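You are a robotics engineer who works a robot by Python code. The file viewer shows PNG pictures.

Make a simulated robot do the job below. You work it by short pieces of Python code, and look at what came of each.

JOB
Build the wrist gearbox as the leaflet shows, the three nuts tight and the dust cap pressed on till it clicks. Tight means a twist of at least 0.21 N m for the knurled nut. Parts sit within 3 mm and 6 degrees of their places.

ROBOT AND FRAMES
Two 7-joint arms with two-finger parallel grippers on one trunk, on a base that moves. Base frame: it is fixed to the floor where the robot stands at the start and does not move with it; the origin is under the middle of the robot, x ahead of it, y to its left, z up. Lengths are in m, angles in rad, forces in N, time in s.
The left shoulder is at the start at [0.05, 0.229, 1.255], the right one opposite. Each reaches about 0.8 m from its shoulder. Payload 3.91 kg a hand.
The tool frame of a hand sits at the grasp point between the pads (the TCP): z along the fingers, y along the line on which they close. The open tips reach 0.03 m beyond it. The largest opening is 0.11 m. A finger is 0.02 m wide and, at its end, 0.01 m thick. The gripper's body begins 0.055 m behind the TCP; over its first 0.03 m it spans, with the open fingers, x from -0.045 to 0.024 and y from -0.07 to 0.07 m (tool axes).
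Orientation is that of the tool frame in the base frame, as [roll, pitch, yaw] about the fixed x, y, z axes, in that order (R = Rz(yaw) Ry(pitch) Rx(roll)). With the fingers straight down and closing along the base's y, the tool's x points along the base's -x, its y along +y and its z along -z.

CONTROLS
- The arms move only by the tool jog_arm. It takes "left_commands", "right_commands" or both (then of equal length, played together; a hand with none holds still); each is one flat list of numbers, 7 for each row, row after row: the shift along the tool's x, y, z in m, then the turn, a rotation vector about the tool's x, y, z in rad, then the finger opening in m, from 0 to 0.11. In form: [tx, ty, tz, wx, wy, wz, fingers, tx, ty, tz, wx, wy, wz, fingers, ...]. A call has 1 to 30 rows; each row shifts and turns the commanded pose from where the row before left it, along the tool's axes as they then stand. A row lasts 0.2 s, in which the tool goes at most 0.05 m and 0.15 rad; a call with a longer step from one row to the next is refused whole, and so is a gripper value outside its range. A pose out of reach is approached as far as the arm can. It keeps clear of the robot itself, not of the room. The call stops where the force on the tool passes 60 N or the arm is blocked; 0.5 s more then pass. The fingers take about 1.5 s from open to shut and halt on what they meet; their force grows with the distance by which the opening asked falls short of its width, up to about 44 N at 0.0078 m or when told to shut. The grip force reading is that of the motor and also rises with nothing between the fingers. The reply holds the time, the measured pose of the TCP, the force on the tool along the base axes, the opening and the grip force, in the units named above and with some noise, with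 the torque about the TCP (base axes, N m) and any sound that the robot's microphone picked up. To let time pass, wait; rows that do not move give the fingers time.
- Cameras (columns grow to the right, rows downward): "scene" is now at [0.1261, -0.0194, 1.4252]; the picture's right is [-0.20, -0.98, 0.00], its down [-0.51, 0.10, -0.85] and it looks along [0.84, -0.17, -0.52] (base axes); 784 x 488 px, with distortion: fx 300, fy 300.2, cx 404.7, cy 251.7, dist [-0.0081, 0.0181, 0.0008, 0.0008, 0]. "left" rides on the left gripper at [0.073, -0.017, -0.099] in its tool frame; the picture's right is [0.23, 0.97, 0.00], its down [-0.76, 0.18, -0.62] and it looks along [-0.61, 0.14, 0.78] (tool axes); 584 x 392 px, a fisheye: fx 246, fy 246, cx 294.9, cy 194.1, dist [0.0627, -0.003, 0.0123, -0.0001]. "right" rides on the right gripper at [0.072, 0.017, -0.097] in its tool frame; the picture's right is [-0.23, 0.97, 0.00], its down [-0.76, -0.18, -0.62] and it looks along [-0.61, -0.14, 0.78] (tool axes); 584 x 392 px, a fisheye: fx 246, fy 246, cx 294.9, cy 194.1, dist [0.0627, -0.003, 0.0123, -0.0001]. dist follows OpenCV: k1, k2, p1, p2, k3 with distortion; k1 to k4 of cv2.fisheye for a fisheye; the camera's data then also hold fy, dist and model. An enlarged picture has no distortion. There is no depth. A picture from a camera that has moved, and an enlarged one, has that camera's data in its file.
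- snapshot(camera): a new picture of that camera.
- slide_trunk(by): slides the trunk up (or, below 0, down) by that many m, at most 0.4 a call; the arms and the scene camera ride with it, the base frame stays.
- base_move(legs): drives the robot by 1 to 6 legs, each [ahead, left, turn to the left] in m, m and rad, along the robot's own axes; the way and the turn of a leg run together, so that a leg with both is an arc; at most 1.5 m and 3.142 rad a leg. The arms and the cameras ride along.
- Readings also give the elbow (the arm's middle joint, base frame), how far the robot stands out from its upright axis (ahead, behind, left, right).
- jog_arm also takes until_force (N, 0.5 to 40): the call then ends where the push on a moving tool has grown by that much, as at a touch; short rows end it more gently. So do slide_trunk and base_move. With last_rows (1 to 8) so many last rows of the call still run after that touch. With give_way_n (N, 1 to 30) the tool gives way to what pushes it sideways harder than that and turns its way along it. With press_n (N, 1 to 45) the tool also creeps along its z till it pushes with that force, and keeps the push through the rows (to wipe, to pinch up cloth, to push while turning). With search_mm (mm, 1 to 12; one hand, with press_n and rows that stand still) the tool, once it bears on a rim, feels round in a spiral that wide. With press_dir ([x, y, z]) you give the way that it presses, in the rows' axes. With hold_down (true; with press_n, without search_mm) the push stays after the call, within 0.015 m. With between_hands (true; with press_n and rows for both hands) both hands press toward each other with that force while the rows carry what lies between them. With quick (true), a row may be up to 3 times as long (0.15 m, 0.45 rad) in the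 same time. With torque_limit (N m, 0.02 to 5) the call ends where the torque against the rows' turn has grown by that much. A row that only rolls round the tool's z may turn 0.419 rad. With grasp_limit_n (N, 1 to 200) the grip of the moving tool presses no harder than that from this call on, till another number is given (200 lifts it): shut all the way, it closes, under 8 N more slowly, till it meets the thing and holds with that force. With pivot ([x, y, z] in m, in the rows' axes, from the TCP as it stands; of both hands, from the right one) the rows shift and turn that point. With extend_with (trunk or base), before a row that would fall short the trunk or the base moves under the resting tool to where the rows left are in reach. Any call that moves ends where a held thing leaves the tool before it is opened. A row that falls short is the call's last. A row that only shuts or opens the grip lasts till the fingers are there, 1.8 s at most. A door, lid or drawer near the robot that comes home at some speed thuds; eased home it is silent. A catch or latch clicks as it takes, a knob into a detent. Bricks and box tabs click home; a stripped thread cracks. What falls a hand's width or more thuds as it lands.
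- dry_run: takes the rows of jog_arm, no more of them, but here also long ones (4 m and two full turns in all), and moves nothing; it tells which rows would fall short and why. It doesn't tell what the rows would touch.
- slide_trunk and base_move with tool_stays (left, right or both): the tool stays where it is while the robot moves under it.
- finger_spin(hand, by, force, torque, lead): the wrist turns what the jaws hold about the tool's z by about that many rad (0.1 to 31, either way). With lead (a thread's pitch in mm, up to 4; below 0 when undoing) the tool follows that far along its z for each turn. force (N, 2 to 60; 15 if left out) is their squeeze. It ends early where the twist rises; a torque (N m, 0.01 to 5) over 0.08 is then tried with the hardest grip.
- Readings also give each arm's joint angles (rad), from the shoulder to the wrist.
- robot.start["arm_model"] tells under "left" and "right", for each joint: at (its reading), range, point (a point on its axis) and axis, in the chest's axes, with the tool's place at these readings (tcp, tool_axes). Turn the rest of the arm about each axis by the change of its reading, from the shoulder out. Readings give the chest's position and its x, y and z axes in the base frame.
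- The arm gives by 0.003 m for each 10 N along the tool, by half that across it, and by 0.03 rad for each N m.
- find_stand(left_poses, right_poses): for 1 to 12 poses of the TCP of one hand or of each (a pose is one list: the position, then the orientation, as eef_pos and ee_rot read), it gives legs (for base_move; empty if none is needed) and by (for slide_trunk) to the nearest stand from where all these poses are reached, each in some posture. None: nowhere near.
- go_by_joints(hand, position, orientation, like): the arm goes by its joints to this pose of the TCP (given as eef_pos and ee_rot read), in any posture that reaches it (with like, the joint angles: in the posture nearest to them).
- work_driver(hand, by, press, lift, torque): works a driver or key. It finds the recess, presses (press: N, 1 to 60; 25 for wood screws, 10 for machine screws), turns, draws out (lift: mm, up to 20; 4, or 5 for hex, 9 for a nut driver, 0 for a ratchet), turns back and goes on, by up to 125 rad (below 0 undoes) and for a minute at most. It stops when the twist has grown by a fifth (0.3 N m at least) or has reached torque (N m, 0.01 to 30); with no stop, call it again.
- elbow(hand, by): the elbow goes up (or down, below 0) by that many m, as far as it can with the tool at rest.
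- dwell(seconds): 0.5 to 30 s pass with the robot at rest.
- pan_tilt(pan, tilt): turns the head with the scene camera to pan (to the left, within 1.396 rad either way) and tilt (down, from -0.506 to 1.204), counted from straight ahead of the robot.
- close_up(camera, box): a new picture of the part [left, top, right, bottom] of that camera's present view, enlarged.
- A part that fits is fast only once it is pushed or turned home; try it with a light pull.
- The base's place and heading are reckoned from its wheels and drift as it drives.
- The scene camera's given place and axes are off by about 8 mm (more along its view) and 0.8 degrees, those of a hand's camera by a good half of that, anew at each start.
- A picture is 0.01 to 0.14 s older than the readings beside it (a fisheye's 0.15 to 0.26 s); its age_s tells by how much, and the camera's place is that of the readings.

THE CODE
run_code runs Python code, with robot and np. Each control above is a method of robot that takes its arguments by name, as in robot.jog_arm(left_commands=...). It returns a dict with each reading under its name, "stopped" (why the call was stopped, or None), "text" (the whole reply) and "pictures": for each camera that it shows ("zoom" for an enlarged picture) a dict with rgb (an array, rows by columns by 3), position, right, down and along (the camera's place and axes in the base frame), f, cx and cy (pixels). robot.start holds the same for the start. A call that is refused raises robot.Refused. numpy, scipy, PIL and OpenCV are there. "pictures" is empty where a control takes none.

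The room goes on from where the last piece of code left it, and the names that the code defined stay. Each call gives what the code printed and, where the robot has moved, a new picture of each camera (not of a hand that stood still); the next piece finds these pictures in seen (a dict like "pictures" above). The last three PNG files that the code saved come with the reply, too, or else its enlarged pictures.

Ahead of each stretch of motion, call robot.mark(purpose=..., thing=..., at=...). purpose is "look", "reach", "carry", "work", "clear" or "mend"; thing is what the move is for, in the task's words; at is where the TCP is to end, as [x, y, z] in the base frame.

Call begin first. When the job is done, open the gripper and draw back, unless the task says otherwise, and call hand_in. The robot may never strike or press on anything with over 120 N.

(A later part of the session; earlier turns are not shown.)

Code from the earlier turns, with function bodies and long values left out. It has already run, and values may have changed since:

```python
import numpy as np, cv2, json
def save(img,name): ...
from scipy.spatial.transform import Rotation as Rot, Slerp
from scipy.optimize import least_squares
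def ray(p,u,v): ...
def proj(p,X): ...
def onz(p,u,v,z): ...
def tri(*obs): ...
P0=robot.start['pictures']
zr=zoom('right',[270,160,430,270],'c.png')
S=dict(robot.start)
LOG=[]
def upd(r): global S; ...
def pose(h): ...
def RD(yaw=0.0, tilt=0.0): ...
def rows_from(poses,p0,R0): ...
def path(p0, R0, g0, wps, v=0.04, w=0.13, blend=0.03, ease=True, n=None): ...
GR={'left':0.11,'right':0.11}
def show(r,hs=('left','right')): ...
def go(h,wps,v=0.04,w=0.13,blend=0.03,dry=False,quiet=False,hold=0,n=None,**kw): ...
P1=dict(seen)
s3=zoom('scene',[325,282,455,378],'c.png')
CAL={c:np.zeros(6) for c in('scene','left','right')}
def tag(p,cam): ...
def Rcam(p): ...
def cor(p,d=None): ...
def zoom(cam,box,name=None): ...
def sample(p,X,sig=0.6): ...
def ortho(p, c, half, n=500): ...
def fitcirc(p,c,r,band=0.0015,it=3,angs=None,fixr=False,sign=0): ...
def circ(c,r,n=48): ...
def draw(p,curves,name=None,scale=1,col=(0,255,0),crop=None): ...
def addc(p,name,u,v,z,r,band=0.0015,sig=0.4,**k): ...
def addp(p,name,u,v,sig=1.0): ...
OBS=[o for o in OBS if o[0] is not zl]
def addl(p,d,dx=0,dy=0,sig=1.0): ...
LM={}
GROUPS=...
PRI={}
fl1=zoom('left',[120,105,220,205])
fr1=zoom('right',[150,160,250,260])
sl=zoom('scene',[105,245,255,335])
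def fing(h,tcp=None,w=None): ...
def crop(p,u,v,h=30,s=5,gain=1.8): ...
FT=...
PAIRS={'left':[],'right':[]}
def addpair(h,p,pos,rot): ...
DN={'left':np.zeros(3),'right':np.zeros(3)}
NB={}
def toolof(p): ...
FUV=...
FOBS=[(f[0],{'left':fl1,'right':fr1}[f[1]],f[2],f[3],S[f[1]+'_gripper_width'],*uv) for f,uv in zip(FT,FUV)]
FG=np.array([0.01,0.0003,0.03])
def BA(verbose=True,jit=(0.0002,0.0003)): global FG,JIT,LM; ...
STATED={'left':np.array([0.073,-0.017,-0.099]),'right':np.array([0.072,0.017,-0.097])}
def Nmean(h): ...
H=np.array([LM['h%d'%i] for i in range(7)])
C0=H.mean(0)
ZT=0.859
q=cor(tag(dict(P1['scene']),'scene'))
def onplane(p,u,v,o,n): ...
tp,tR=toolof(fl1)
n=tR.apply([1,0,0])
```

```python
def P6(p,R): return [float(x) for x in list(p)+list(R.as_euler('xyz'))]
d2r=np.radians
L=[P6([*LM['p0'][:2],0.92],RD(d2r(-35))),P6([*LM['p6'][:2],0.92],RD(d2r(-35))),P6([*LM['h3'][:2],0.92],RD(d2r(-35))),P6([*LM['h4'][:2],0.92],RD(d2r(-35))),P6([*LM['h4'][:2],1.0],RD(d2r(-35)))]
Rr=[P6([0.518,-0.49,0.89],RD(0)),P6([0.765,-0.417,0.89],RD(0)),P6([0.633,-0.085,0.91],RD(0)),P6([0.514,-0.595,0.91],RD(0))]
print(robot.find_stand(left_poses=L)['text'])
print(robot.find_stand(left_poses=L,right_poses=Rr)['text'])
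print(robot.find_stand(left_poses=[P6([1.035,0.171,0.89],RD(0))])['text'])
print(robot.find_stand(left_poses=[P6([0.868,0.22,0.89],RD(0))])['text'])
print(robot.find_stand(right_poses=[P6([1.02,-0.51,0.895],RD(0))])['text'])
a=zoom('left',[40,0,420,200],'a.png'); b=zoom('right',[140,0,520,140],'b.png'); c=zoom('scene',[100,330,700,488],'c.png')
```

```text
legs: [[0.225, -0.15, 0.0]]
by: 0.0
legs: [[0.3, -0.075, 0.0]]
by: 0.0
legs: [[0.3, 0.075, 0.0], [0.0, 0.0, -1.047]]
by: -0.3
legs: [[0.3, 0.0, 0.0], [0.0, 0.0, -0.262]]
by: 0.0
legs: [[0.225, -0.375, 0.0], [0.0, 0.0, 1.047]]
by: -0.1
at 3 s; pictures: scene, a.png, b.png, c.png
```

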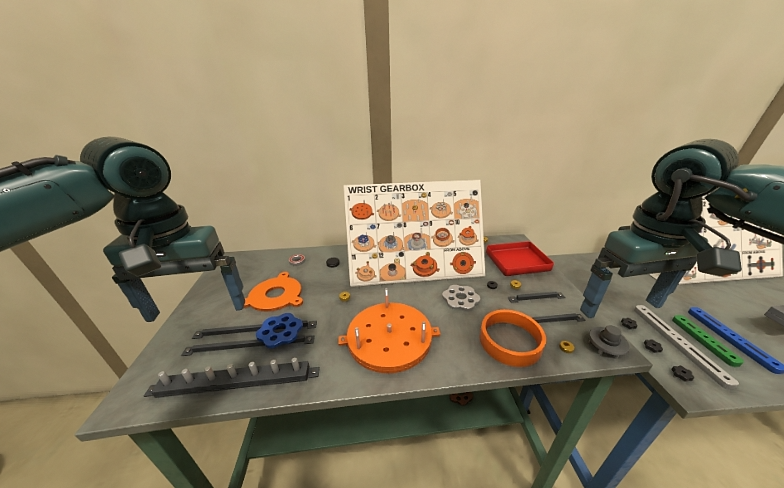

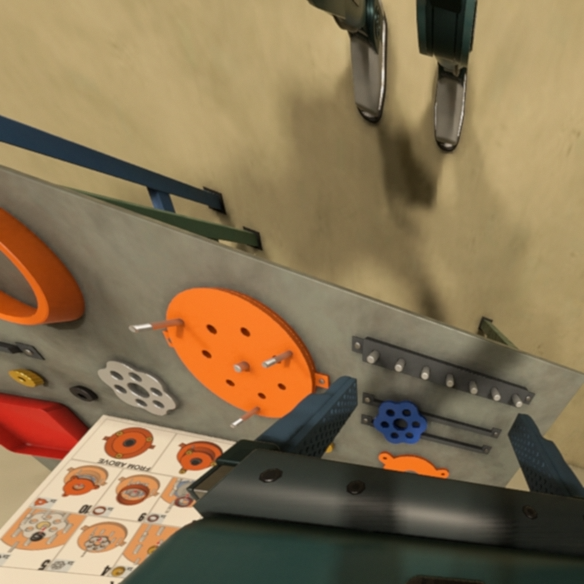

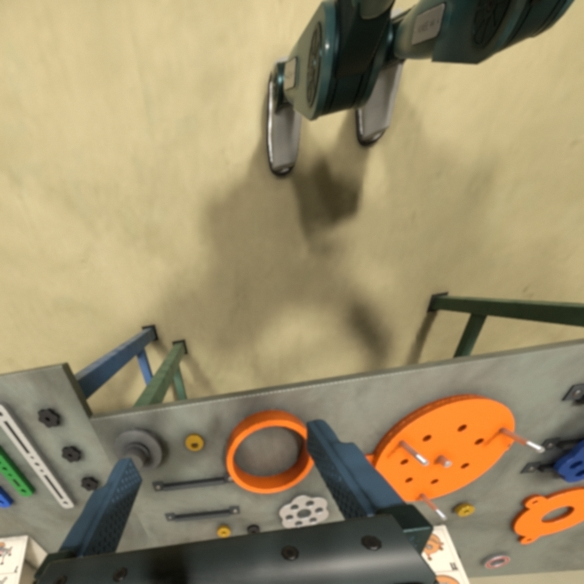

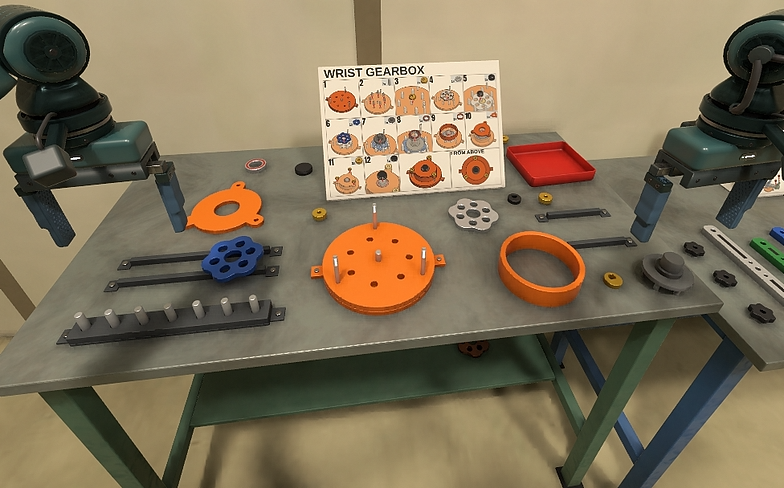

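```python
AM=robot.start['arm_model']
def fk(h,q,full=False):
    m=AM[h]; R=np.eye(3); t=np.zeros(3); pts=[];ax=[]
    for i in range(7):
        a=np.array(m['axis'][i]); a=a/np.linalg.norm(a); p=np.array(m['point'][i])
        pts.append(R@p+t); ax.append(R@a)
        Ri=cv2.Rodrigues(a*(q[i]-m['at'][i]))[0]; t=R@(p-Ri@p)+t; R=R@Ri
    X=R@np.array(m['tcp'])+t; Q=R@np.array(m['tool_axes']).T
    return (X,Q,np.array(pts),np.array(ax)) if full else (X,Q)
def ik(h,p,R,stand,q0=None,z=1.255):
    B=Rot.from_euler('z',stand[2]); pl=B.inv().apply(np.array(p)-[stand[0],stand[1],z]); Rl=(B.inv()*R).as_matrix()
    rg=np.array(AM[h]['range']); q0=np.array(AM[h]['at'] if q0 is None else q0); q0=np.clip(q0,rg[:,0]+.06,rg[:,1]-.06)
    def f(q):
        X,Q=fk(h,q); return np.r_[(X-pl)*1000,cv2.Rodrigues(Q@Rl.T)[0].ravel()*300,(q-q0)[:3]*0.5]
    s=least_squares(f,q0,bounds=(rg[:,0]+.05,rg[:,1]-.05))
    return s.x,np.linalg.norm(s.fun[:6])
TS={'p0':('left',[.568,.126,.92],-35),'p6':('left',[.587,.378,.92],-35),'p0up':('left',[.568,.126,.99],-35),'h0':('left',[.579,-.068,.92],-35),'h6':('left',[.586,-.116,.98],-35),'h4':('left',[.674,-.123,.92],-35),'blue':('left',[.699,.178,.90],0),'cover':('left',[.868,.22,.89],0),'nutA':('left',[.796,.018,.895],0),
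'gold':('right',[.518,-.49,.89],-20),'black':('right',[.765,-.417,.89],0),'white':('right',[.737,-.308,.89],0),'flange':('right',[.514,-.595,.91],-30),'ctr':('right',[.633,-.085,.92],30),'nutB':('right',[.752,-.487,.895],0)}
for st in [(0.22,-0.07,-0.075),(0.27,-0.07,-0.075)]:
    print(st)
    for n,(h,p,y) in TS.items():
        q,e=ik(h,p,RD(d2r(y)),st); print(' ',n,np.round(q,2),round(e,1))
```

```text
(0.22, -0.07, -0.075)
  p0 [ 1.09  1.04 -1.56  2.18  1.13 -1.38  0.65] 0.0
  p6 [ 1.01  1.56 -1.49  1.84  1.43 -1.12 -0.22] 0.0
  p0up [ 1.24  1.08 -1.49  2.28  1.31 -1.51  0.66] 0.0
  h0 [ 1.24  0.38 -1.69  1.87  1.2  -1.44  1.  ] 0.0
  h6 [ 1.47  0.22 -1.74  1.79  1.43 -1.41  1.06] 0.0
  h4 [ 1.35  0.14 -1.74  1.37  1.39 -1.34  0.73] 0.0
  blue [ 1.07  0.92 -1.41  1.64  1.25 -1.36  0.81] 0.0
  cover [ 1.26  0.3  -1.43  0.25  1.45 -1.29  0.02] 0.0
  nutA [ 1.24  0.32 -1.55  1.01  1.34 -1.34  0.79] 0.0
  gold [ 1.06  1.44 -1.62  1.98 -1.88  1.09 -2.25] 0.0
  black [ 1.11  0.62 -1.29  1.01 -1.89  1.38 -2.85] 0.0
  white [ 1.08  0.55 -1.33  1.27 -1.96  1.43 -2.52] 0.0
  flange [ 0.94  1.56 -1.44  1.75 -1.68  1.08 -2.48] 0.0
  ctr [ 1.15  0.21 -1.52  1.56 -1.98  1.53 -2.38] 0.0
  nutB [ 1.31  0.75 -1.7   0.99 -1.57  1.21 -2.95] 3.9
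(0.27, -0.07, -0.075)
  p0 [ 1.01  1.1  -1.57  2.34  1.04 -1.4   0.76] 0.0
  p6 [ 1.04  1.7  -1.6   1.99  1.39 -1.04 -0.19] 0.0
  p0up [ 1.31  1.14 -1.63  2.45  1.28 -1.47  0.79] 0.0
  h0 [ 1.19  0.37 -1.7   2.02  1.13 -1.49  1.15] 0.0
  h6 [ 1.41  0.21 -1.7   1.94  1.36 -1.48  1.21] 0.0
  h4 [ 1.33  0.18 -1.75  1.57  1.33 -1.35  0.9 ] 0.0
  blue [ 1.1   1.03 -1.52  1.85  1.23 -1.3   0.94] 0.0
  cover [ 1.2   0.64 -1.46  0.93  1.4  -1.3   0.37] 0.0
  nutA [ 1.24  0.44 -1.59  1.31  1.32 -1.34  0.98] 0.0
  gold [ 0.82  1.57 -1.47  2.11 -1.95  1.03 -2.22] 0.0
  black [ 1.05  0.79 -1.29  1.31 -1.9   1.38 -2.71] 0.0
  white [ 1.01  0.67 -1.32  1.53 -1.99  1.45 -2.39] 0.0
  flange [ 0.98  1.7  -1.57  1.88 -1.69  0.99 -2.48] 0.0
  ctr [ 1.14  0.25 -1.57  1.75 -2.    1.54 -2.23] 0.0
  nutB [ 1.13  0.92 -1.42  1.27 -1.77  1.3  -2.86] 0.0
at 3 s; pictures: none, as the robot has not moved
```

```python
TP={}
def tpose(h,fresh=True):
    p=tag(robot.snapshot(camera=h)['pictures'][h],h); TP[h]=p
    return toolof(p)
HIST=[]
def rep(h,tp=None,tR=None):
    p,R=tpose(h); rp,rR=pose(h); HIST.append((h,S['clock'],p,R,rp,rR))
    s=f"{h} t={S['clock']} true {p} yaw {np.degrees((R*RD().inv()).as_rotvec())} read-true {np.round((rp-p)*1000,1)} F {S[h+'_contact_force']} T {S[h+'_wrist_torque']} w {S[h+'_gripper_width']} gf {S[h+'_finger_force']}"
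    if tp is not None: s+=f"\n    err mm {np.round((p-tp)*1000,2)} rot mrad {np.round((R*tR.inv()).as_rotvec()*1000,1)} q {S[h+'_joint angles']}"
    print(s)
    return p,R
KNOWN=('clock','left_','right_','trunk travel','robot x','stands out','chest ','head pan')
def extra(r):
    t=[l for l in r['text'].split('\n') if not l.startswith(KNOWN)]
    if r['stopped'] or t: print('   >>',r['stopped'],'|',' / '.join(t))
def go(h,wps,v=0.04,w=0.13,blend=0.03,dry=False,hold=0,n=None,start=None,**kw):
    p0,R0=tpose(h) if start is None else start
    W=[];R=R0;g=GR[h]
    for a,b,c in wps:
        R=R if b is None else b; g=g if c is None else c; W.append((np.array(a,float),R,g))
    ps=path(p0,R0,GR[h],W,v,w,blend,n=n)
    ps+= [ps[-1]]*hold
    rows=rows_from(ps,p0,R0)
    assert len(ps)<=30,len(ps)
    if dry:
        r=robot.dry_run(**{h+'_commands':rows}); print(len(ps),'rows',r['text']); return r
    r=upd(robot.jog_arm(**{h+'_commands':rows},**kw)); GR[h]=W[-1][2]
    extra(r); rep(h,W[-1][0],W[-1][1])
    return r
RP=RD(d2r(-35))
t=[*LM['p0'][:2],0.985]
go('left',[(t,RP,0.024)],dry=True)
robot.mark(purpose='reach',thing='first pin',at=t)
r=go('left',[(t,RP,0.024)],v=0.03)
print(r['pictures'].keys())
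```

```text
7 rows every row is in reach
   >> None | left joints allow a turn about the tool's z of: [3.142, -2.793]
left t=5.3 true [0.5681 0.1245 0.9835] yaw [  0.0675   0.0902 -34.7292] read-true [ 0.7  1.  -1.3] F [-0.3, -0.3, 0.1] T [0.0, 0.02, 0.01] w 0.0241 gf 0.2
    err mm [ 0.05 -1.24 -1.53] rot mrad [1.6 1.1 4.7] q [1.361, 0.358, -1.48, 1.133, 1.386, -1.504, 0.168]
dict_keys([])
at 5 s; pictures: scene, left
```

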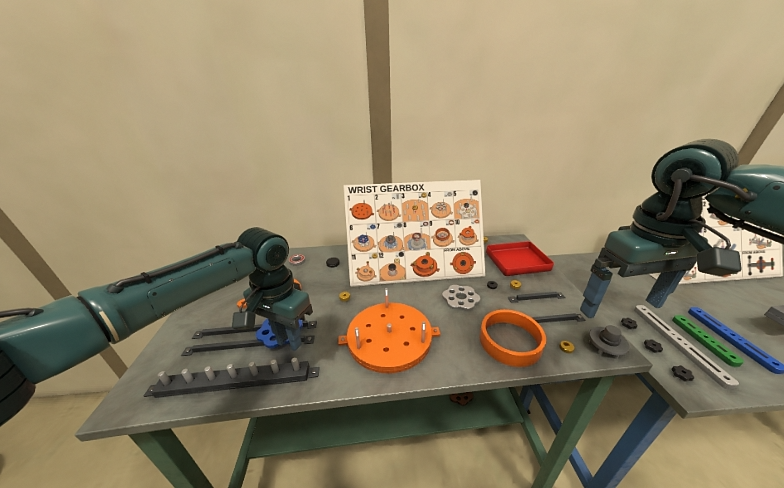

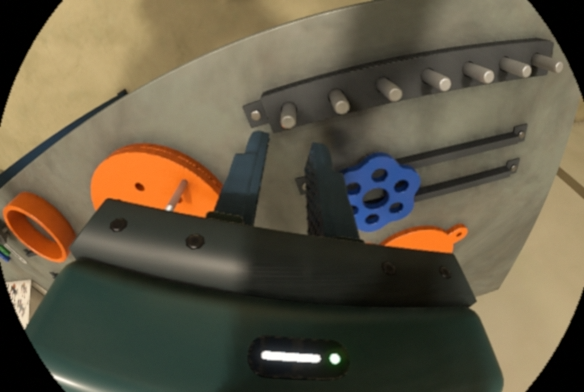

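```python
SIZE={'scene':(784,488),'left':(584,392),'right':(584,392)}
def look(cam,X,half=0.03,name=None):
    p=tag(robot.snapshot(camera=cam)['pictures'][cam],cam); q=cor(p)
    X=np.array(X,float); uv=proj(q,X)[0]; d=np.linalg.norm(X-q['position'])
    a=half/d*p['f']*(1.15 if cam!='scene' else 1.2); a=max(a,12)
    W,Hh=SIZE[cam]
    box=[max(0,uv[0]-a),max(0,uv[1]-a),min(W,uv[0]+a),min(Hh,uv[1]+a)]
    return zoom(cam,box,name)
def sheet(ims,cols=3,name='a.png',size=None):
    if size: ims=[cv2.resize(i,(size,int(i.shape[0]*size/i.shape[1])),interpolation=cv2.INTER_AREA) for i in ims]
    h=max(i.shape[0] for i in ims); w=max(i.shape[1] for i in ims)
    ims=[np.pad(i,((0,h-i.shape[0]),(0,w-i.shape[1]),(0,0))) for i in ims]
    while len(ims)%cols: ims.append(ims[0]*0)
    save(np.vstack([np.hstack(ims[i:i+cols]) for i in range(0,len(ims),cols)]),name)
A1=look('left',(LM['p0']+LM['scrRack'])/2+[0,0.01,0],0.04)
A2=look('left',LM['p2'],0.06); A3=look('left',(LM['scrC']+LM['scrD'])/2,0.05); A4=look('left',(LM['h0']+LM['studL'])/2,0.06)
def lms(p):
    q=cor(p); out=[]
    for n,X in LM.items():
        if (X-q['position'])@q['along']<0.02: continue
        r={'h':0.0063,'p':0.005}.get(n[0],0.0045 if n.startswith(('scr','tab')) else 0.003)
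        out+=[circ(X,r),X[None]]
    return draw(q,out)
sheet([lms(p) for p in (A1,A2,A3,A4)],2)
```

```text
at 5 s; pictures: a.png
```

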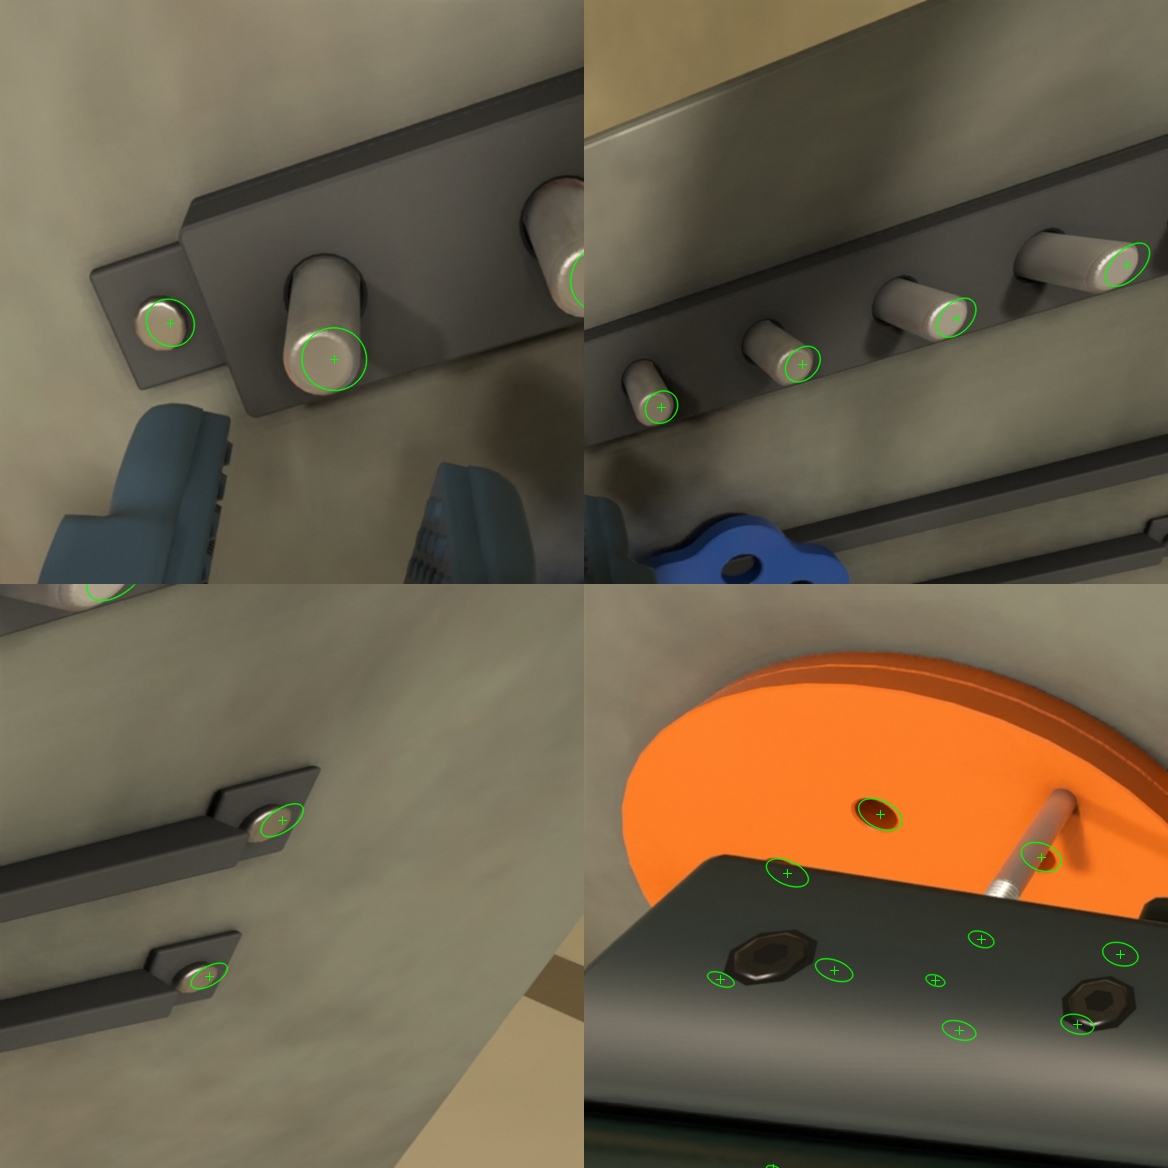

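```python
addl(A1,{'p0':(322,361),'scrRack':(160,326)},sig=1.5)
addl(A2,{'p0':(655,409),'p1':(797,366),'p2':(950,320),'p3':(1121,266)},dx=584)
addl(A3,{'scrC':(273,824),'scrD':(201,979)},dy=584,sig=1.5)
print(addc(A4,'h0',876-584,814-584,0.879,0.0063,band=0.002,sig=0.5))
tp,tR=tpose('left')
B1=look('scene',tp+[0,0,-0.015],0.04); B2=look('left',tp+[0,0,-0.025],0.03)
def fing2(ph,w):
    p,R=toolof(ph); a,b,c=FG
    return [p+R.apply(np.array([[-a,s*(w/2+b),0.0],[-a,s*(w/2+b),c],[a,s*(w/2+b),c],[a,s*(w/2+b),0.0]])) for s in(-1,1)]
sheet([draw(cor(p),fing2(B2,0.0241)) for p in (B1,B2)],2)
B3=look('scene',C0,0.1)
save(lms(B3),'b.png')
print(S['robot x, y, heading'],S['chest position'],B3['position'],B3['along'],S['chest axes'])
```

```text
(array([ 0.5786, -0.0692,  0.879 ]), np.float64(0.006156624920025164), 4.6082273111191455e-05, array([291.7296, 229.9605]))
[-0.0005, 0.0004, -0.003] [0.0007, -0.001, 1.2584] [ 0.1262 -0.0194  1.4281] [ 0.8364 -0.1683 -0.5216] [[1.0, 0.0, 0.0], [0.0, 1.0, 0.0], [0.0, 0.0, 1.0]]
at 5 s; pictures: a.png, b.png
```

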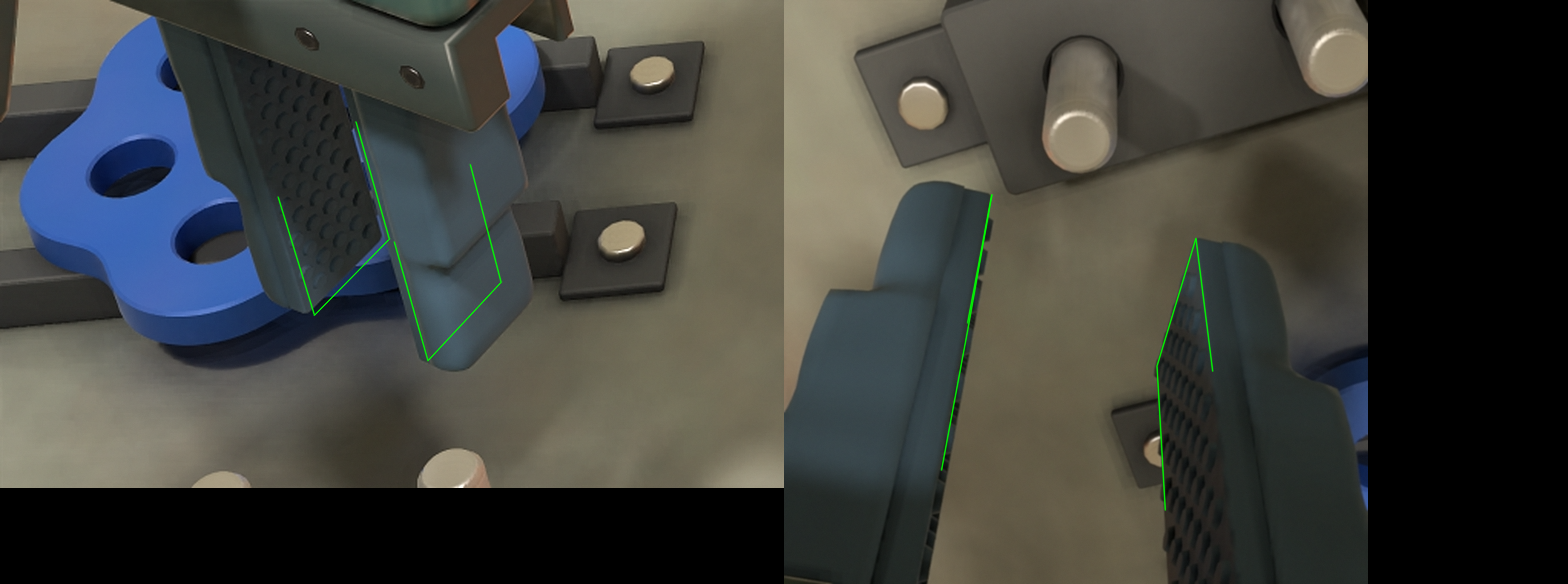

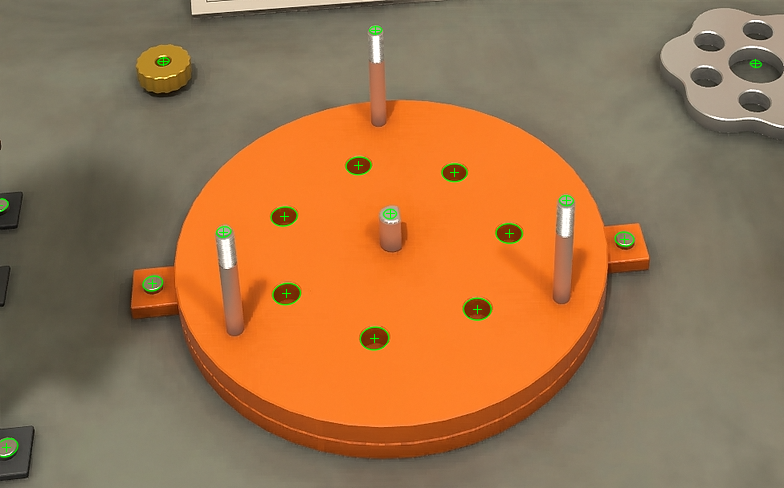

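```python
cs=[crop(B1,308,313,gain=2),crop(B1,422,359,gain=2),crop(B1,384,238,gain=2),crop(B2,208,195,gain=2),crop(B2,412,238,gain=2),crop(B2,373,366,gain=2)]
sheet(cs,3)
for h,t,p,R,rp,rR in HIST: print(h,t,p,rp)
for pic in (fl1,B2,zr,fr1):
    h=pic['cam']; p,R=toolof(pic); print(h,p,pic['tcp'][0],(pic['tcp'][0]-p)*1000,(pic['tcp'][1]*R.inv()).as_rotvec()*1000)
for L_ in [robot.start]+LOG:
    for h in('left','right'):
        X,Q=fk(h,L_[h+'_joint angles']); print(h,X+L_['chest position'],np.array(L_[h+'_eef_pos']),(Rot.from_matrix(Q)*RD().inv()).as_rotvec())
```

```text
left 5.3 [0.5681 0.1245 0.9835] [0.5688 0.1255 0.9822]
left [0.5193 0.226  1.1342] [0.5201 0.224  1.1337] [ 0.8044 -2.0499 -0.5   ] [ 0.008  -0.0001  0.1171]
left [0.5681 0.1245 0.9835] [0.5688 0.1255 0.9822] [ 0.7249  1.0079 -1.2677] [0.0568 0.1718 1.5458]
right [ 0.3251 -0.1359  1.1673] [ 0.3253 -0.1337  1.166 ] [ 0.2226  2.1983 -1.3255] [ 0.3706 -0.0617 -0.8277]
right [ 0.4003 -0.4228  1.1297] [ 0.4011 -0.42    1.13  ] [0.8393 2.8394 0.344 ] [-0.3706  0.0634  0.8276]
left [0.5208 0.2251 1.1324] [0.5201 0.224  1.1337] [0.0001 0.0007 0.0009]
right [ 0.3267 -0.1348  1.1659] [ 0.3253 -0.1337  1.166 ] [ 0.0022  0.0003 -0.0016]
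left [0.5206 0.2243 1.1332] [0.5201 0.2241 1.1337] [-0.0002  0.0004  0.0005]
right [ 0.4018 -0.4216  1.1306] [ 0.4011 -0.4204  1.13  ] [ 0.002  -0.0001  0.0001]
left [0.5206 0.2242 1.1332] [0.5201 0.224  1.1337] [-0.0002  0.0004  0.0005]
right [ 0.4014 -0.4212  1.1299] [ 0.4011 -0.42    1.13  ] [0.0012 0.0018 0.0001]
left [0.5697 0.1235 0.9842] [0.5688 0.1255 0.9822] [ 0.0006  0.0012 -0.6044]
right [ 0.4014 -0.4212  1.1299] [ 0.4011 -0.4199  1.13  ] [0.0012 0.0018 0.0001]
at 5 s; pictures: a.png
```

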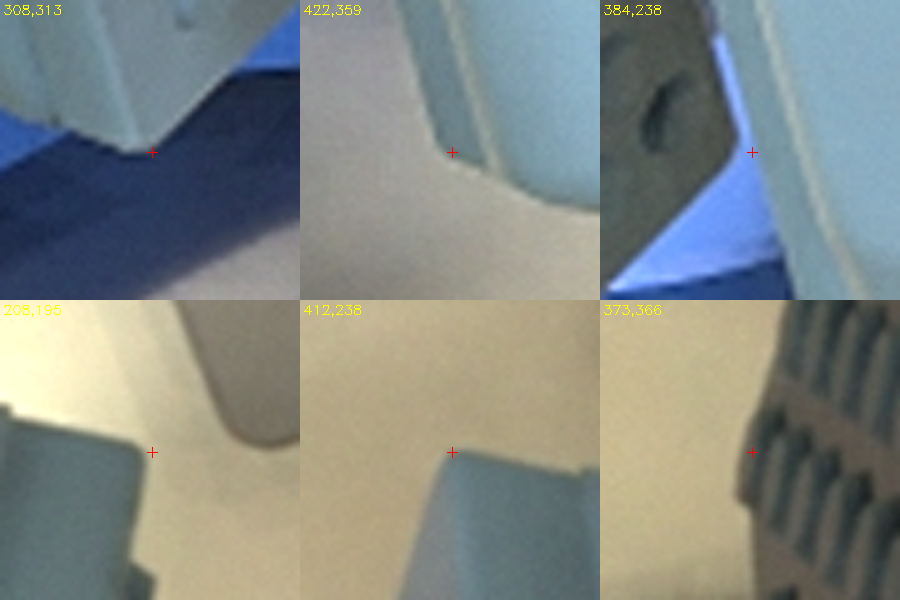

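```python
FOBS+=[(B1,B2,1,1,0.0241,305.5,314),(B1,B2,1,-1,0.0241,420,359.5),(B1,B2,-1,1,0.0241,382,238),(B2,B2,1,-1,0.0241,207,194),(B2,B2,1,1,0.0241,411.5,237)]
for i in range(7): uv=proj(cor(B3),LM['h%d'%i])[0]; addc(B3,'h%d'%i,*uv,0.879,0.0063,sig=0.3)
addl(B1,{'scrA':(622,238),'scrB':(652,72)},sig=1.5)
for h in DN: DN[h]=np.zeros(3)
NB={h:Nmean(h) for h in DN}
EPOCH=0; EP={}   # old epoch -> (rotvec, t) mapping present-frame points into that epoch's frame
def BA(verbose=True,jit=(0.0008,0.0005),alpha=0.,sj=(0.0002,0.0002),store=True):
    global JIT,FG
    names=sorted({o[1] for o in OBS}); cams=['scene','left','right']
    rep_={}
    for o in OBS: rep_.setdefault(o[0]['key'],o[0])
    for o in FOBS: rep_.setdefault(o[0]['key'],o[0]); rep_.setdefault(o[1]['key'],o[1])
    keys=list(rep_); eps=sorted({p.get('ep',0) for p in rep_.values()}-{EPOCH})
    for n in names:
        if n not in LM:
            ob=[(cor(o[0]),o[2],o[3]) for o in OBS if o[1]==n]
            LM[n]=tri(*ob)[0] if len({tuple(np.round(b[0]['position'],2)) for b in ob})>1 else onz(*ob[0],0.89)
    ni={n:i for i,n in enumerate(names)}; ki={k:i for i,k in enumerate(keys)}; nk=len(keys)
    x0=np.r_[np.concatenate([CAL[c] for c in cams]),FG,np.ravel([EP.get(e,np.zeros(6)) for e in eps]),np.zeros(6*nk),np.concatenate([LM[n] for n in names])]
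    o0=21+6*len(eps);o1=o0+6*nk
    KM=np.array([Rcam(rep_[k]) for k in keys]); KP=np.array([rep_[k]['position'] for k in keys]); KC=np.array([cams.index(k[0]) for k in keys])
    KT=np.array([KP[i] if KC[i]==0 else toolof(rep_[k])[0] for i,k in enumerate(keys)])
    KR=np.array([np.eye(3) if KC[i]==0 else toolof(rep_[k])[1].as_matrix() for i,k in enumerate(keys)])
    KD=np.array([np.zeros(3) if KC[i]==0 else rep_[k]['tcp'][0]-KT[i] for i,k in enumerate(keys)])
    KE=np.array([eps.index(rep_[k].get('ep',0)) if rep_[k].get('ep',0) in eps else len(eps) for k in keys])
    SJ=np.array([[ (sj if c==0 else jit)[0]]*3+[(sj if c==0 else jit)[1]]*3 for c in KC])
    ok=np.array([ki[o[0]['key']] for o in OBS]); ol=np.array([ni[o[1]] for o in OBS]); on=np.array([[(o[2]-o[0]['cx'])/o[0]['f'],(o[3]-o[0]['cy'])/o[0]['f']] for o in OBS]); of=np.array([o[0]['f'] for o in OBS]); osg=np.array([o[4] for o in OBS])
    fk_=np.array([ki[o[0]['key']] for o in FOBS]); fh=np.array([ki[o[1]['key']] for o in FOBS]); fs=np.array([o[2:5] for o in FOBS]); fn=np.array([[(o[5]-o[0]['cx'])/o[0]['f'],(o[6]-o[0]['cy'])/o[0]['f']] for o in FOBS]); ff=np.array([o[0]['f'] for o in FOBS])
    GI=[np.array([ni[n] for n in l if n in ni]) for l in GROUPS.values()]
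    def f(x,raw=False):
        L=x[o1:].reshape(-1,3); J=x[o0:o1].reshape(-1,6); Cc=x[:18].reshape(3,6); E=np.vstack([x[21:o0].reshape(-1,6),np.zeros(6)])
        JR=Rot.from_rotvec(J[:,3:]).as_matrix(); CR=Rot.from_rotvec(Cc[:,3:]).as_matrix(); ER=Rot.from_rotvec(E[:,3:]).as_matrix()
        cp=KP+np.einsum('kij,kj->ki',KM,Cc[KC,:3]); cp=KT+J[:,:3]+np.einsum('kij,kj->ki',JR,cp-KT); cM=JR@KM@CR[KC]
        X=np.einsum('kij,kj->ki',ER[KE[ok]],L[ol]-CE)+CE+E[KE[ok],:3]
        c=np.einsum('kji,kj->ki',cM[ok],X-cp[ok]); e=(c[:,:2]/c[:,2:]-on)*of[:,None]
        loc=np.stack([fs[:,0]*x[18],fs[:,1]*(fs[:,2]/2+x[19]),0*fs[:,0]+x[20]],1)
        X=KT[fh]+J[fh,:3]+np.einsum('kij,kj->ki',JR[fh]@KR[fh],loc)
        c=np.einsum('kji,kj->ki',cM[fk_],X-cp[fk_]); fe=(c[:,:2]/c[:,2:]-fn)*ff[:,None]
        if raw: return e,fe
        Jd=J.copy(); Jd[:,:3]-=alpha*KD
        out=[(e/osg[:,None]).ravel(),fe.ravel(),(x[18:21]-[0.01,0.0003,0.03])/[0.001,0.0007,0.001],x[:6]/[.006,.006,.01,.01,.01,.01],x[6:18]/np.tile([.004,.004,.007,.006,.006,.006],2),(Jd/SJ).ravel(),(E[:-1]/[.02,.02,.0005,.0005,.0005,.03]).ravel()]
        for g in GI:
            if len(g)>1: z=L[g,2]; out.append((z-z.mean())/0.0003)
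        out.append(np.array([(L[ni[n],k]-v)/s for n,(k,v,s) in PRI.items() if n in ni]))
        return np.concatenate(out)
    s=least_squares(f,x0,loss='soft_l1',f_scale=2.,x_scale=1e-3); x=s.x
    if store:
        for i,c in enumerate(cams): CAL[c]=x[6*i:6*i+6].copy()
        FG=x[18:21].copy()
        for i,e in enumerate(eps): EP[e]=x[21+6*i:][:6].copy()
        for n in names: LM[n]=x[o1+3*ni[n]:][:3].copy()
        JIT={k:x[o0+6*ki[k]:][:6] for k in keys}
    print('cost',round(s.cost,1),'n',len(s.fun))
    if verbose:
        sd=np.sqrt(np.diag(np.linalg.pinv(s.jac.T@s.jac)))
        for i,c in enumerate(cams): print(c,np.round(x[6*i:6*i+6]*1000,1),'sd',np.round(sd[6*i:6*i+6]*1000,1))
        e,fe=f(x,True); print('FG',x[18:21]*1000,'finger max res',np.abs(fe).max().round(1),'EP',x[21:o0]*1000)
        for j,ee in enumerate(e):
            if np.abs(ee).max()>2.5*OBS[j][4]: print('  out',j,OBS[j][0]['cam'],OBS[j][1],ee)
        for i,k in enumerate(keys): print(k[0],KT[i],'jit',np.round(x[o0+6*i:][:6]*1000,1),'sd',np.round(sd[o0+6*i:][:3]*1000,1),'read-cam',np.round(KD[i]*1000,1))
        if verbose>1:
            for n in names: print(n,x[o1+3*ni[n]:][:3],np.round(sd[o1+3*ni[n]:][:3]*1000,1))
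CE=np.array([0.63,-0.085,0.88])
for al in (0,0.5,1): BA(0,jit=(0.0001,0.0003),alpha=al,store=False)
BA(1,jit=(0.0015,0.0005),alpha=0.5)
```

```text
cost 1535.3 n 380
cost 1536.0 n 380
cost 1569.6 n 380
cost 1517.7 n 380
scene [-3.   6.  -5.7 -6.1  4.4 -0.3] sd [1.1 1.4 1.3 1.7 1.3 0.9]
left [ 3.9  3.   1.9 -4.7 -0.9  2.1] sd [0.2 0.7 0.8 1.9 1.4 0.9]
right [ -1.8  -4.6 -12.9   1.2  -3.2  -2.6] sd [0.3 0.7 0.8 2.  1.7 0.9]
FG [ 9.6228  0.6515 29.9758] finger max res 2.1 EP []
  out 79 scene scrRack [ 3.2506 -0.432 ]
  out 102 left p0 [ 4.0292 -4.4242]
  out 103 left scrRack [ 3.154 -3.911]
  out 104 left p0 [-125.5888   35.6209]
  out 105 left p1 [-137.4204   37.9346]
  out 106 left p2 [-148.2911   40.4277]
  out 107 left p3 [-163.7882   47.0617]
scene [ 0.1261 -0.0194  1.4281] jit [ 0.  0.  0. -0. -0.  0.] sd [0.2 0.2 0.2] read-cam [0. 0. 0.]
scene [ 0.1261 -0.0194  1.4252] jit [-0.  -0.1 -0.  -0.   0.  -0. ] sd [0.2 0.2 0.2] read-cam [0. 0. 0.]
right [ 0.3251 -0.1357  1.1673] jit [ 0.3 -0.2 -0.7 -0.1 -0.  -0.1] sd [0.9 0.9 0.9] read-cam [ 0.2  2.  -1.3]
right [ 0.4003 -0.423   1.1297] jit [ 0.2  0.1 -0.3  0.2  0.  -0.1] sd [0.8 1.2 0.9] read-cam [0.8 3.  0.3]
left [0.5192 0.2258 1.1343] jit [ 0.1  0.8  0.2 -0.2 -0.1  0. ] sd [0.9 1.1 0.9] read-cam [ 0.9 -1.8 -0.6]
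scene [ 0.1261 -0.0194  1.4281] jit [-0.1  0.2  0.1  0.1  0.   0. ] sd [0.2 0.2 0.2] read-cam [0. 0. 0.]
left [0.5679 0.1243 0.9836] jit [ 1.3  1.7 -0.4  0.2 -0.   0.2] sd [0.9 1.  0.9] read-cam [ 0.9  1.2 -1.4]
scene [ 0.1262 -0.0194  1.4281] jit [ 0.1 -0.1 -0.1 -0.  -0.  -0. ] sd [0.2 0.2 0.2] read-cam [0. 0. 0.]
right [ 0.4003 -0.4227  1.1296] jit [ 0.1  0.9  0.2 -0.   0.   0. ] sd [1.  1.1 1. ] read-cam [0.8 2.7 0.4]
at 5 s; pictures: none, as the robot has not moved
```

```python
for j in range(104,108):
    o=OBS[j]; OBS[j]=(o[0],'p%d'%(int(o[1][1])+1),*o[2:])
for al in (0,0.5,1): BA(0,jit=(0.0001,0.0003),alpha=al,store=False)
BA(1,jit=(0.0015,0.0005),alpha=0.5)
js=[j for j,o in enumerate(OBS) if o[1] in('p0','scrRack','p1')]
sheet([crop(OBS[j][0],OBS[j][2],OBS[j][3],h=50,s=3,gain=1.3) for j in js],4); print([(j,OBS[j][1]) for j in js])
```

```text
cost 65.9 n 380
cost 55.5 n 380
cost 78.4 n 380
cost 34.3 n 380
scene [-3.1  7.4 -4.9 -4.   4.9 -0.8] sd [1.  1.4 1.2 1.6 1.2 0.8]
left [ 4.4  3.1  1.5 -4.1 -3.4  1.7] sd [0.2 0.7 0.8 1.8 1.3 0.9]
right [ -1.7  -4.8 -13.1  -0.   -3.5  -2.8] sd [0.3 0.7 0.8 1.9 1.7 0.9]
FG [ 9.6414  0.715  29.9585] finger max res 1.0 EP []
scene [ 0.1261 -0.0194  1.4281] jit [ 0.   0.1 -0.   0.  -0.   0.1] sd [0.2 0.2 0.2] read-cam [0. 0. 0.]
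scene [ 0.1261 -0.0194  1.4252] jit [-0.  0. -0.  0.  0.  0.] sd [0.2 0.2 0.2] read-cam [0. 0. 0.]
right [ 0.3251 -0.1357  1.1673] jit [ 0.4  0.1 -0.8 -0.1 -0.1 -0.1] sd [0.8 0.8 0.9] read-cam [ 0.2  2.  -1.3]
right [ 0.4003 -0.423   1.1297] jit [ 0.   1.6  0.1  0.2  0.  -0.1] sd [0.8 1.  0.9] read-cam [0.8 3.  0.3]
left [0.5192 0.2258 1.1343] jit [ 0.6 -0.3 -0.6  0.  -0.  -0.3] sd [0.8 0.9 0.9] read-cam [ 0.9 -1.8 -0.6]
scene [ 0.1261 -0.0194  1.4281] jit [ 0.  -0.1  0.  -0.  -0.  -0.1] sd [0.2 0.2 0.2] read-cam [0. 0. 0.]
left [0.5679 0.1243 0.9836] jit [ 0.6  1.2  0.4 -0.1  0.   0.5] sd [0.8 0.9 0.9] read-cam [ 0.9  1.2 -1.4]
scene [ 0.1262 -0.0194  1.4281] jit [-0.  0.  0. -0. -0.  0.] sd [0.2 0.1 0.2] read-cam [0. 0. 0.]
right [ 0.4003 -0.4227  1.1296] jit [ 0.4  0.8 -0.   0.   0.   0.1] sd [1.  1.1 1. ] read-cam [0.8 2.7 0.4]
[(57, 'scrRack'), (60, 'p0'), (61, 'p1'), (77, 'p1'), (78, 'p0'), (79, 'scrRack'), (85, 'scrRack'), (102, 'p0'), (103, 'scrRack'), (104, 'p1')]
at 5 s; pictures: a.png
```

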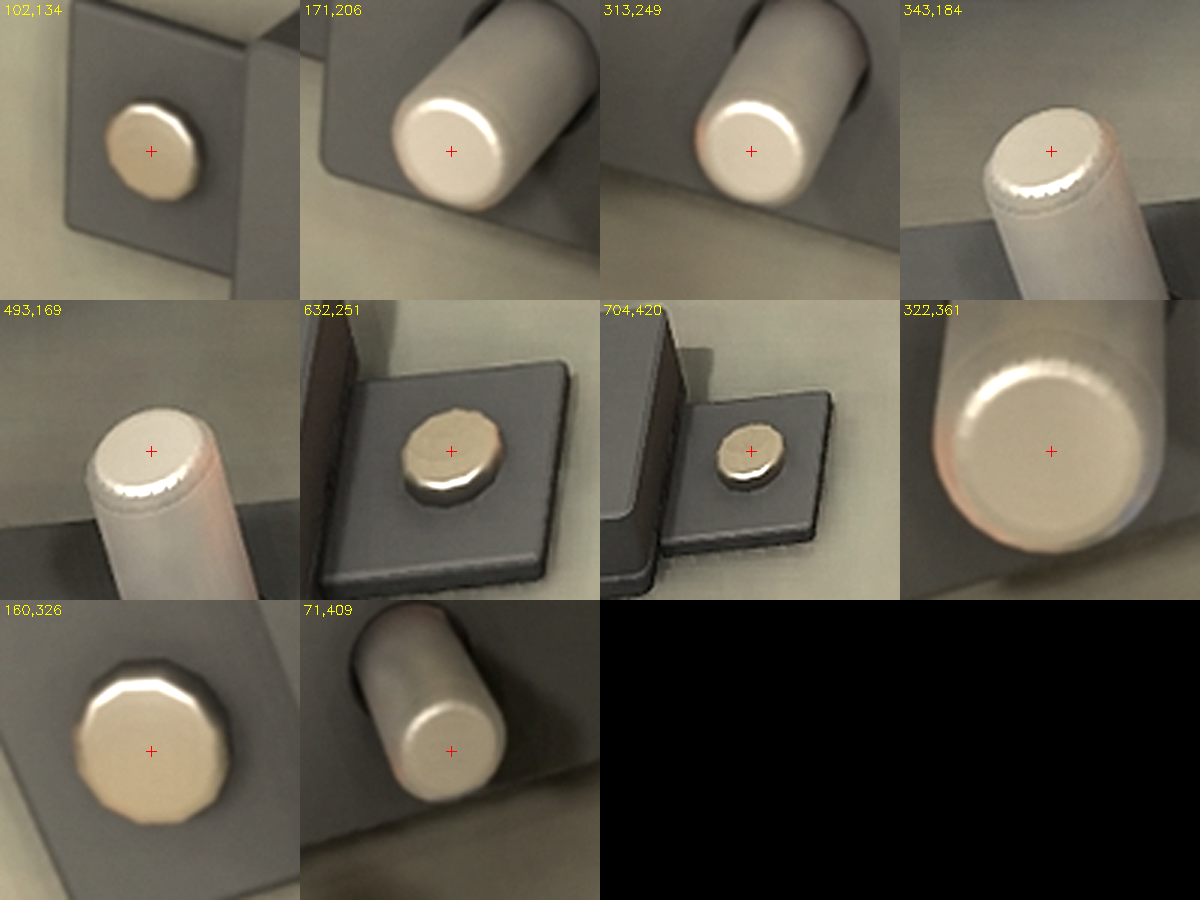

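```python
BA(0,jit=(0.0006,0.0004),alpha=0.5)
robot.mark(purpose='reach',thing='first pin and base plate',at=[0.568,0.126,0.985])
r=upd(robot.base_move(legs=[[0.26,-0.06,-0.075]],tool_stays='left'))
EPOCH=1
_tag=tag
def tag(p,cam):
    p=_tag(p,cam); p['ep']=EPOCH; return p
print(r['text']); rep('left'); rep('right')
```

```text
cost 37.3 n 380
clock: 11.1
left_eef_pos: [0.5688, 0.1222, 0.9835]
left_ee_rot: [3.14, -0.001, 2.53]
left_contact_force: [-0.2, 0.4, -0.5]
left_wrist_torque: [-0.03, 0.0, 0.0]
left_gripper_width: 0.0241
left_finger_force: 0.1
left_joint angles: [1.21, 1.115, -1.536, 2.395, 1.25, -1.492, 0.757]
left_elbow: [0.4895, 0.4099, 1.2027]
right_eef_pos: [0.6253, -0.5225, 1.129]
right_ee_rot: [3.14, -0.001, 3.064]
right_contact_force: [0.5, -0.5, -0.5]
right_wrist_torque: [0.02, 0.02, 0.02]
right_gripper_width: 0.1103
right_finger_force: 0.0
right_joint angles: [1.482, 1.379, -1.272, 1.824, -1.532, 1.78, -2.695]
right_elbow: [0.3451, -0.6078, 1.2576]
trunk travel left (down, up): [-0.478, 0.025]
robot x, y, heading: [0.2589, -0.0667, -0.078]
stands out: [0.447, 0.295, 0.556, 0.591]
chest position: [0.2568, -0.0698, 1.2585]
chest axes: [[0.997, -0.0772, -0.0006], [0.0772, 0.997, 0.0001], [0.0006, -0.0001, 1.0]]
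head pan, tilt: [-0.199, 0.548]
left t=11.1 true [0.5665 0.1219 0.9837] yaw [  0.0036   0.0017 -35.0035] read-true [ 2.3  0.3 -0.2] F [-0.2, 0.4, -0.5] T [-0.03, 0.0, 0.0] w 0.0241 gf 0.1
right t=11.1 true [ 0.6235 -0.5235  1.1301] yaw [ 0.0168  0.0393 -4.4974] read-true [ 1.8  1.  -1.1] F [0.5, -0.5, -0.5] T [0.02, 0.02, 0.02] w 0.1103 gf 0.0
at 11 s; pictures: scene, right
```

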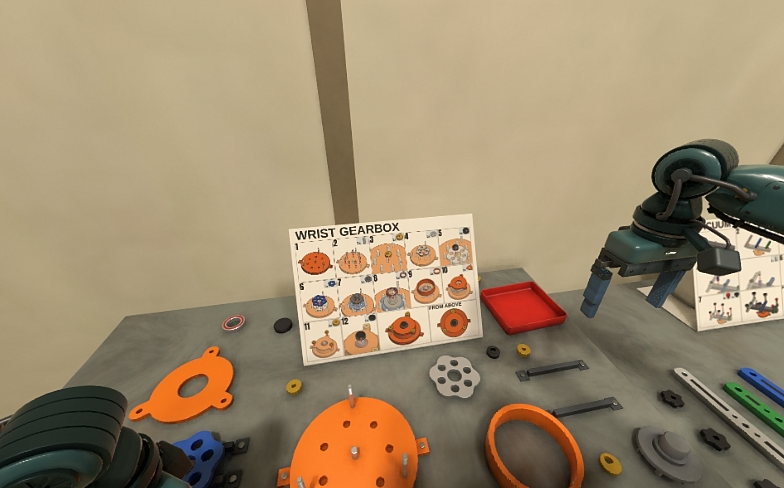

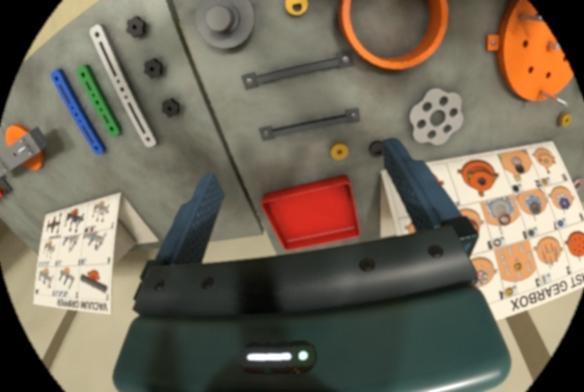

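```python
robot.mark(purpose='look',thing='base plate and parts',at=[0.568,0.126,0.985])
r=upd(robot.pan_tilt(pan=0.0,tilt=0.95)); print(r['head pan, tilt'])
E1=look('scene',C0,0.085); E2=look('scene',[0.70,-0.50,0.863],0.11); E3=look('left',(LM['p0']+LM['scrRack'])/2+[0,0.01,0],0.04); E4=look('left',LM['p2'],0.06)
E5=look('left',LM['h0'],0.04); E6=look('right',LM['scrF']*0.5+LM['scrE']*0.5,0.11); E7=look('right',C0,0.08)
sheet([lms(p) for p in (E1,E2)],1,'a.png'); sheet([lms(p) for p in (E3,E4,E5,E6,E7)],3,'b.png')
```

```text
[-0.002, 0.948]
at 12 s; pictures: scene, a.png, b.png
```

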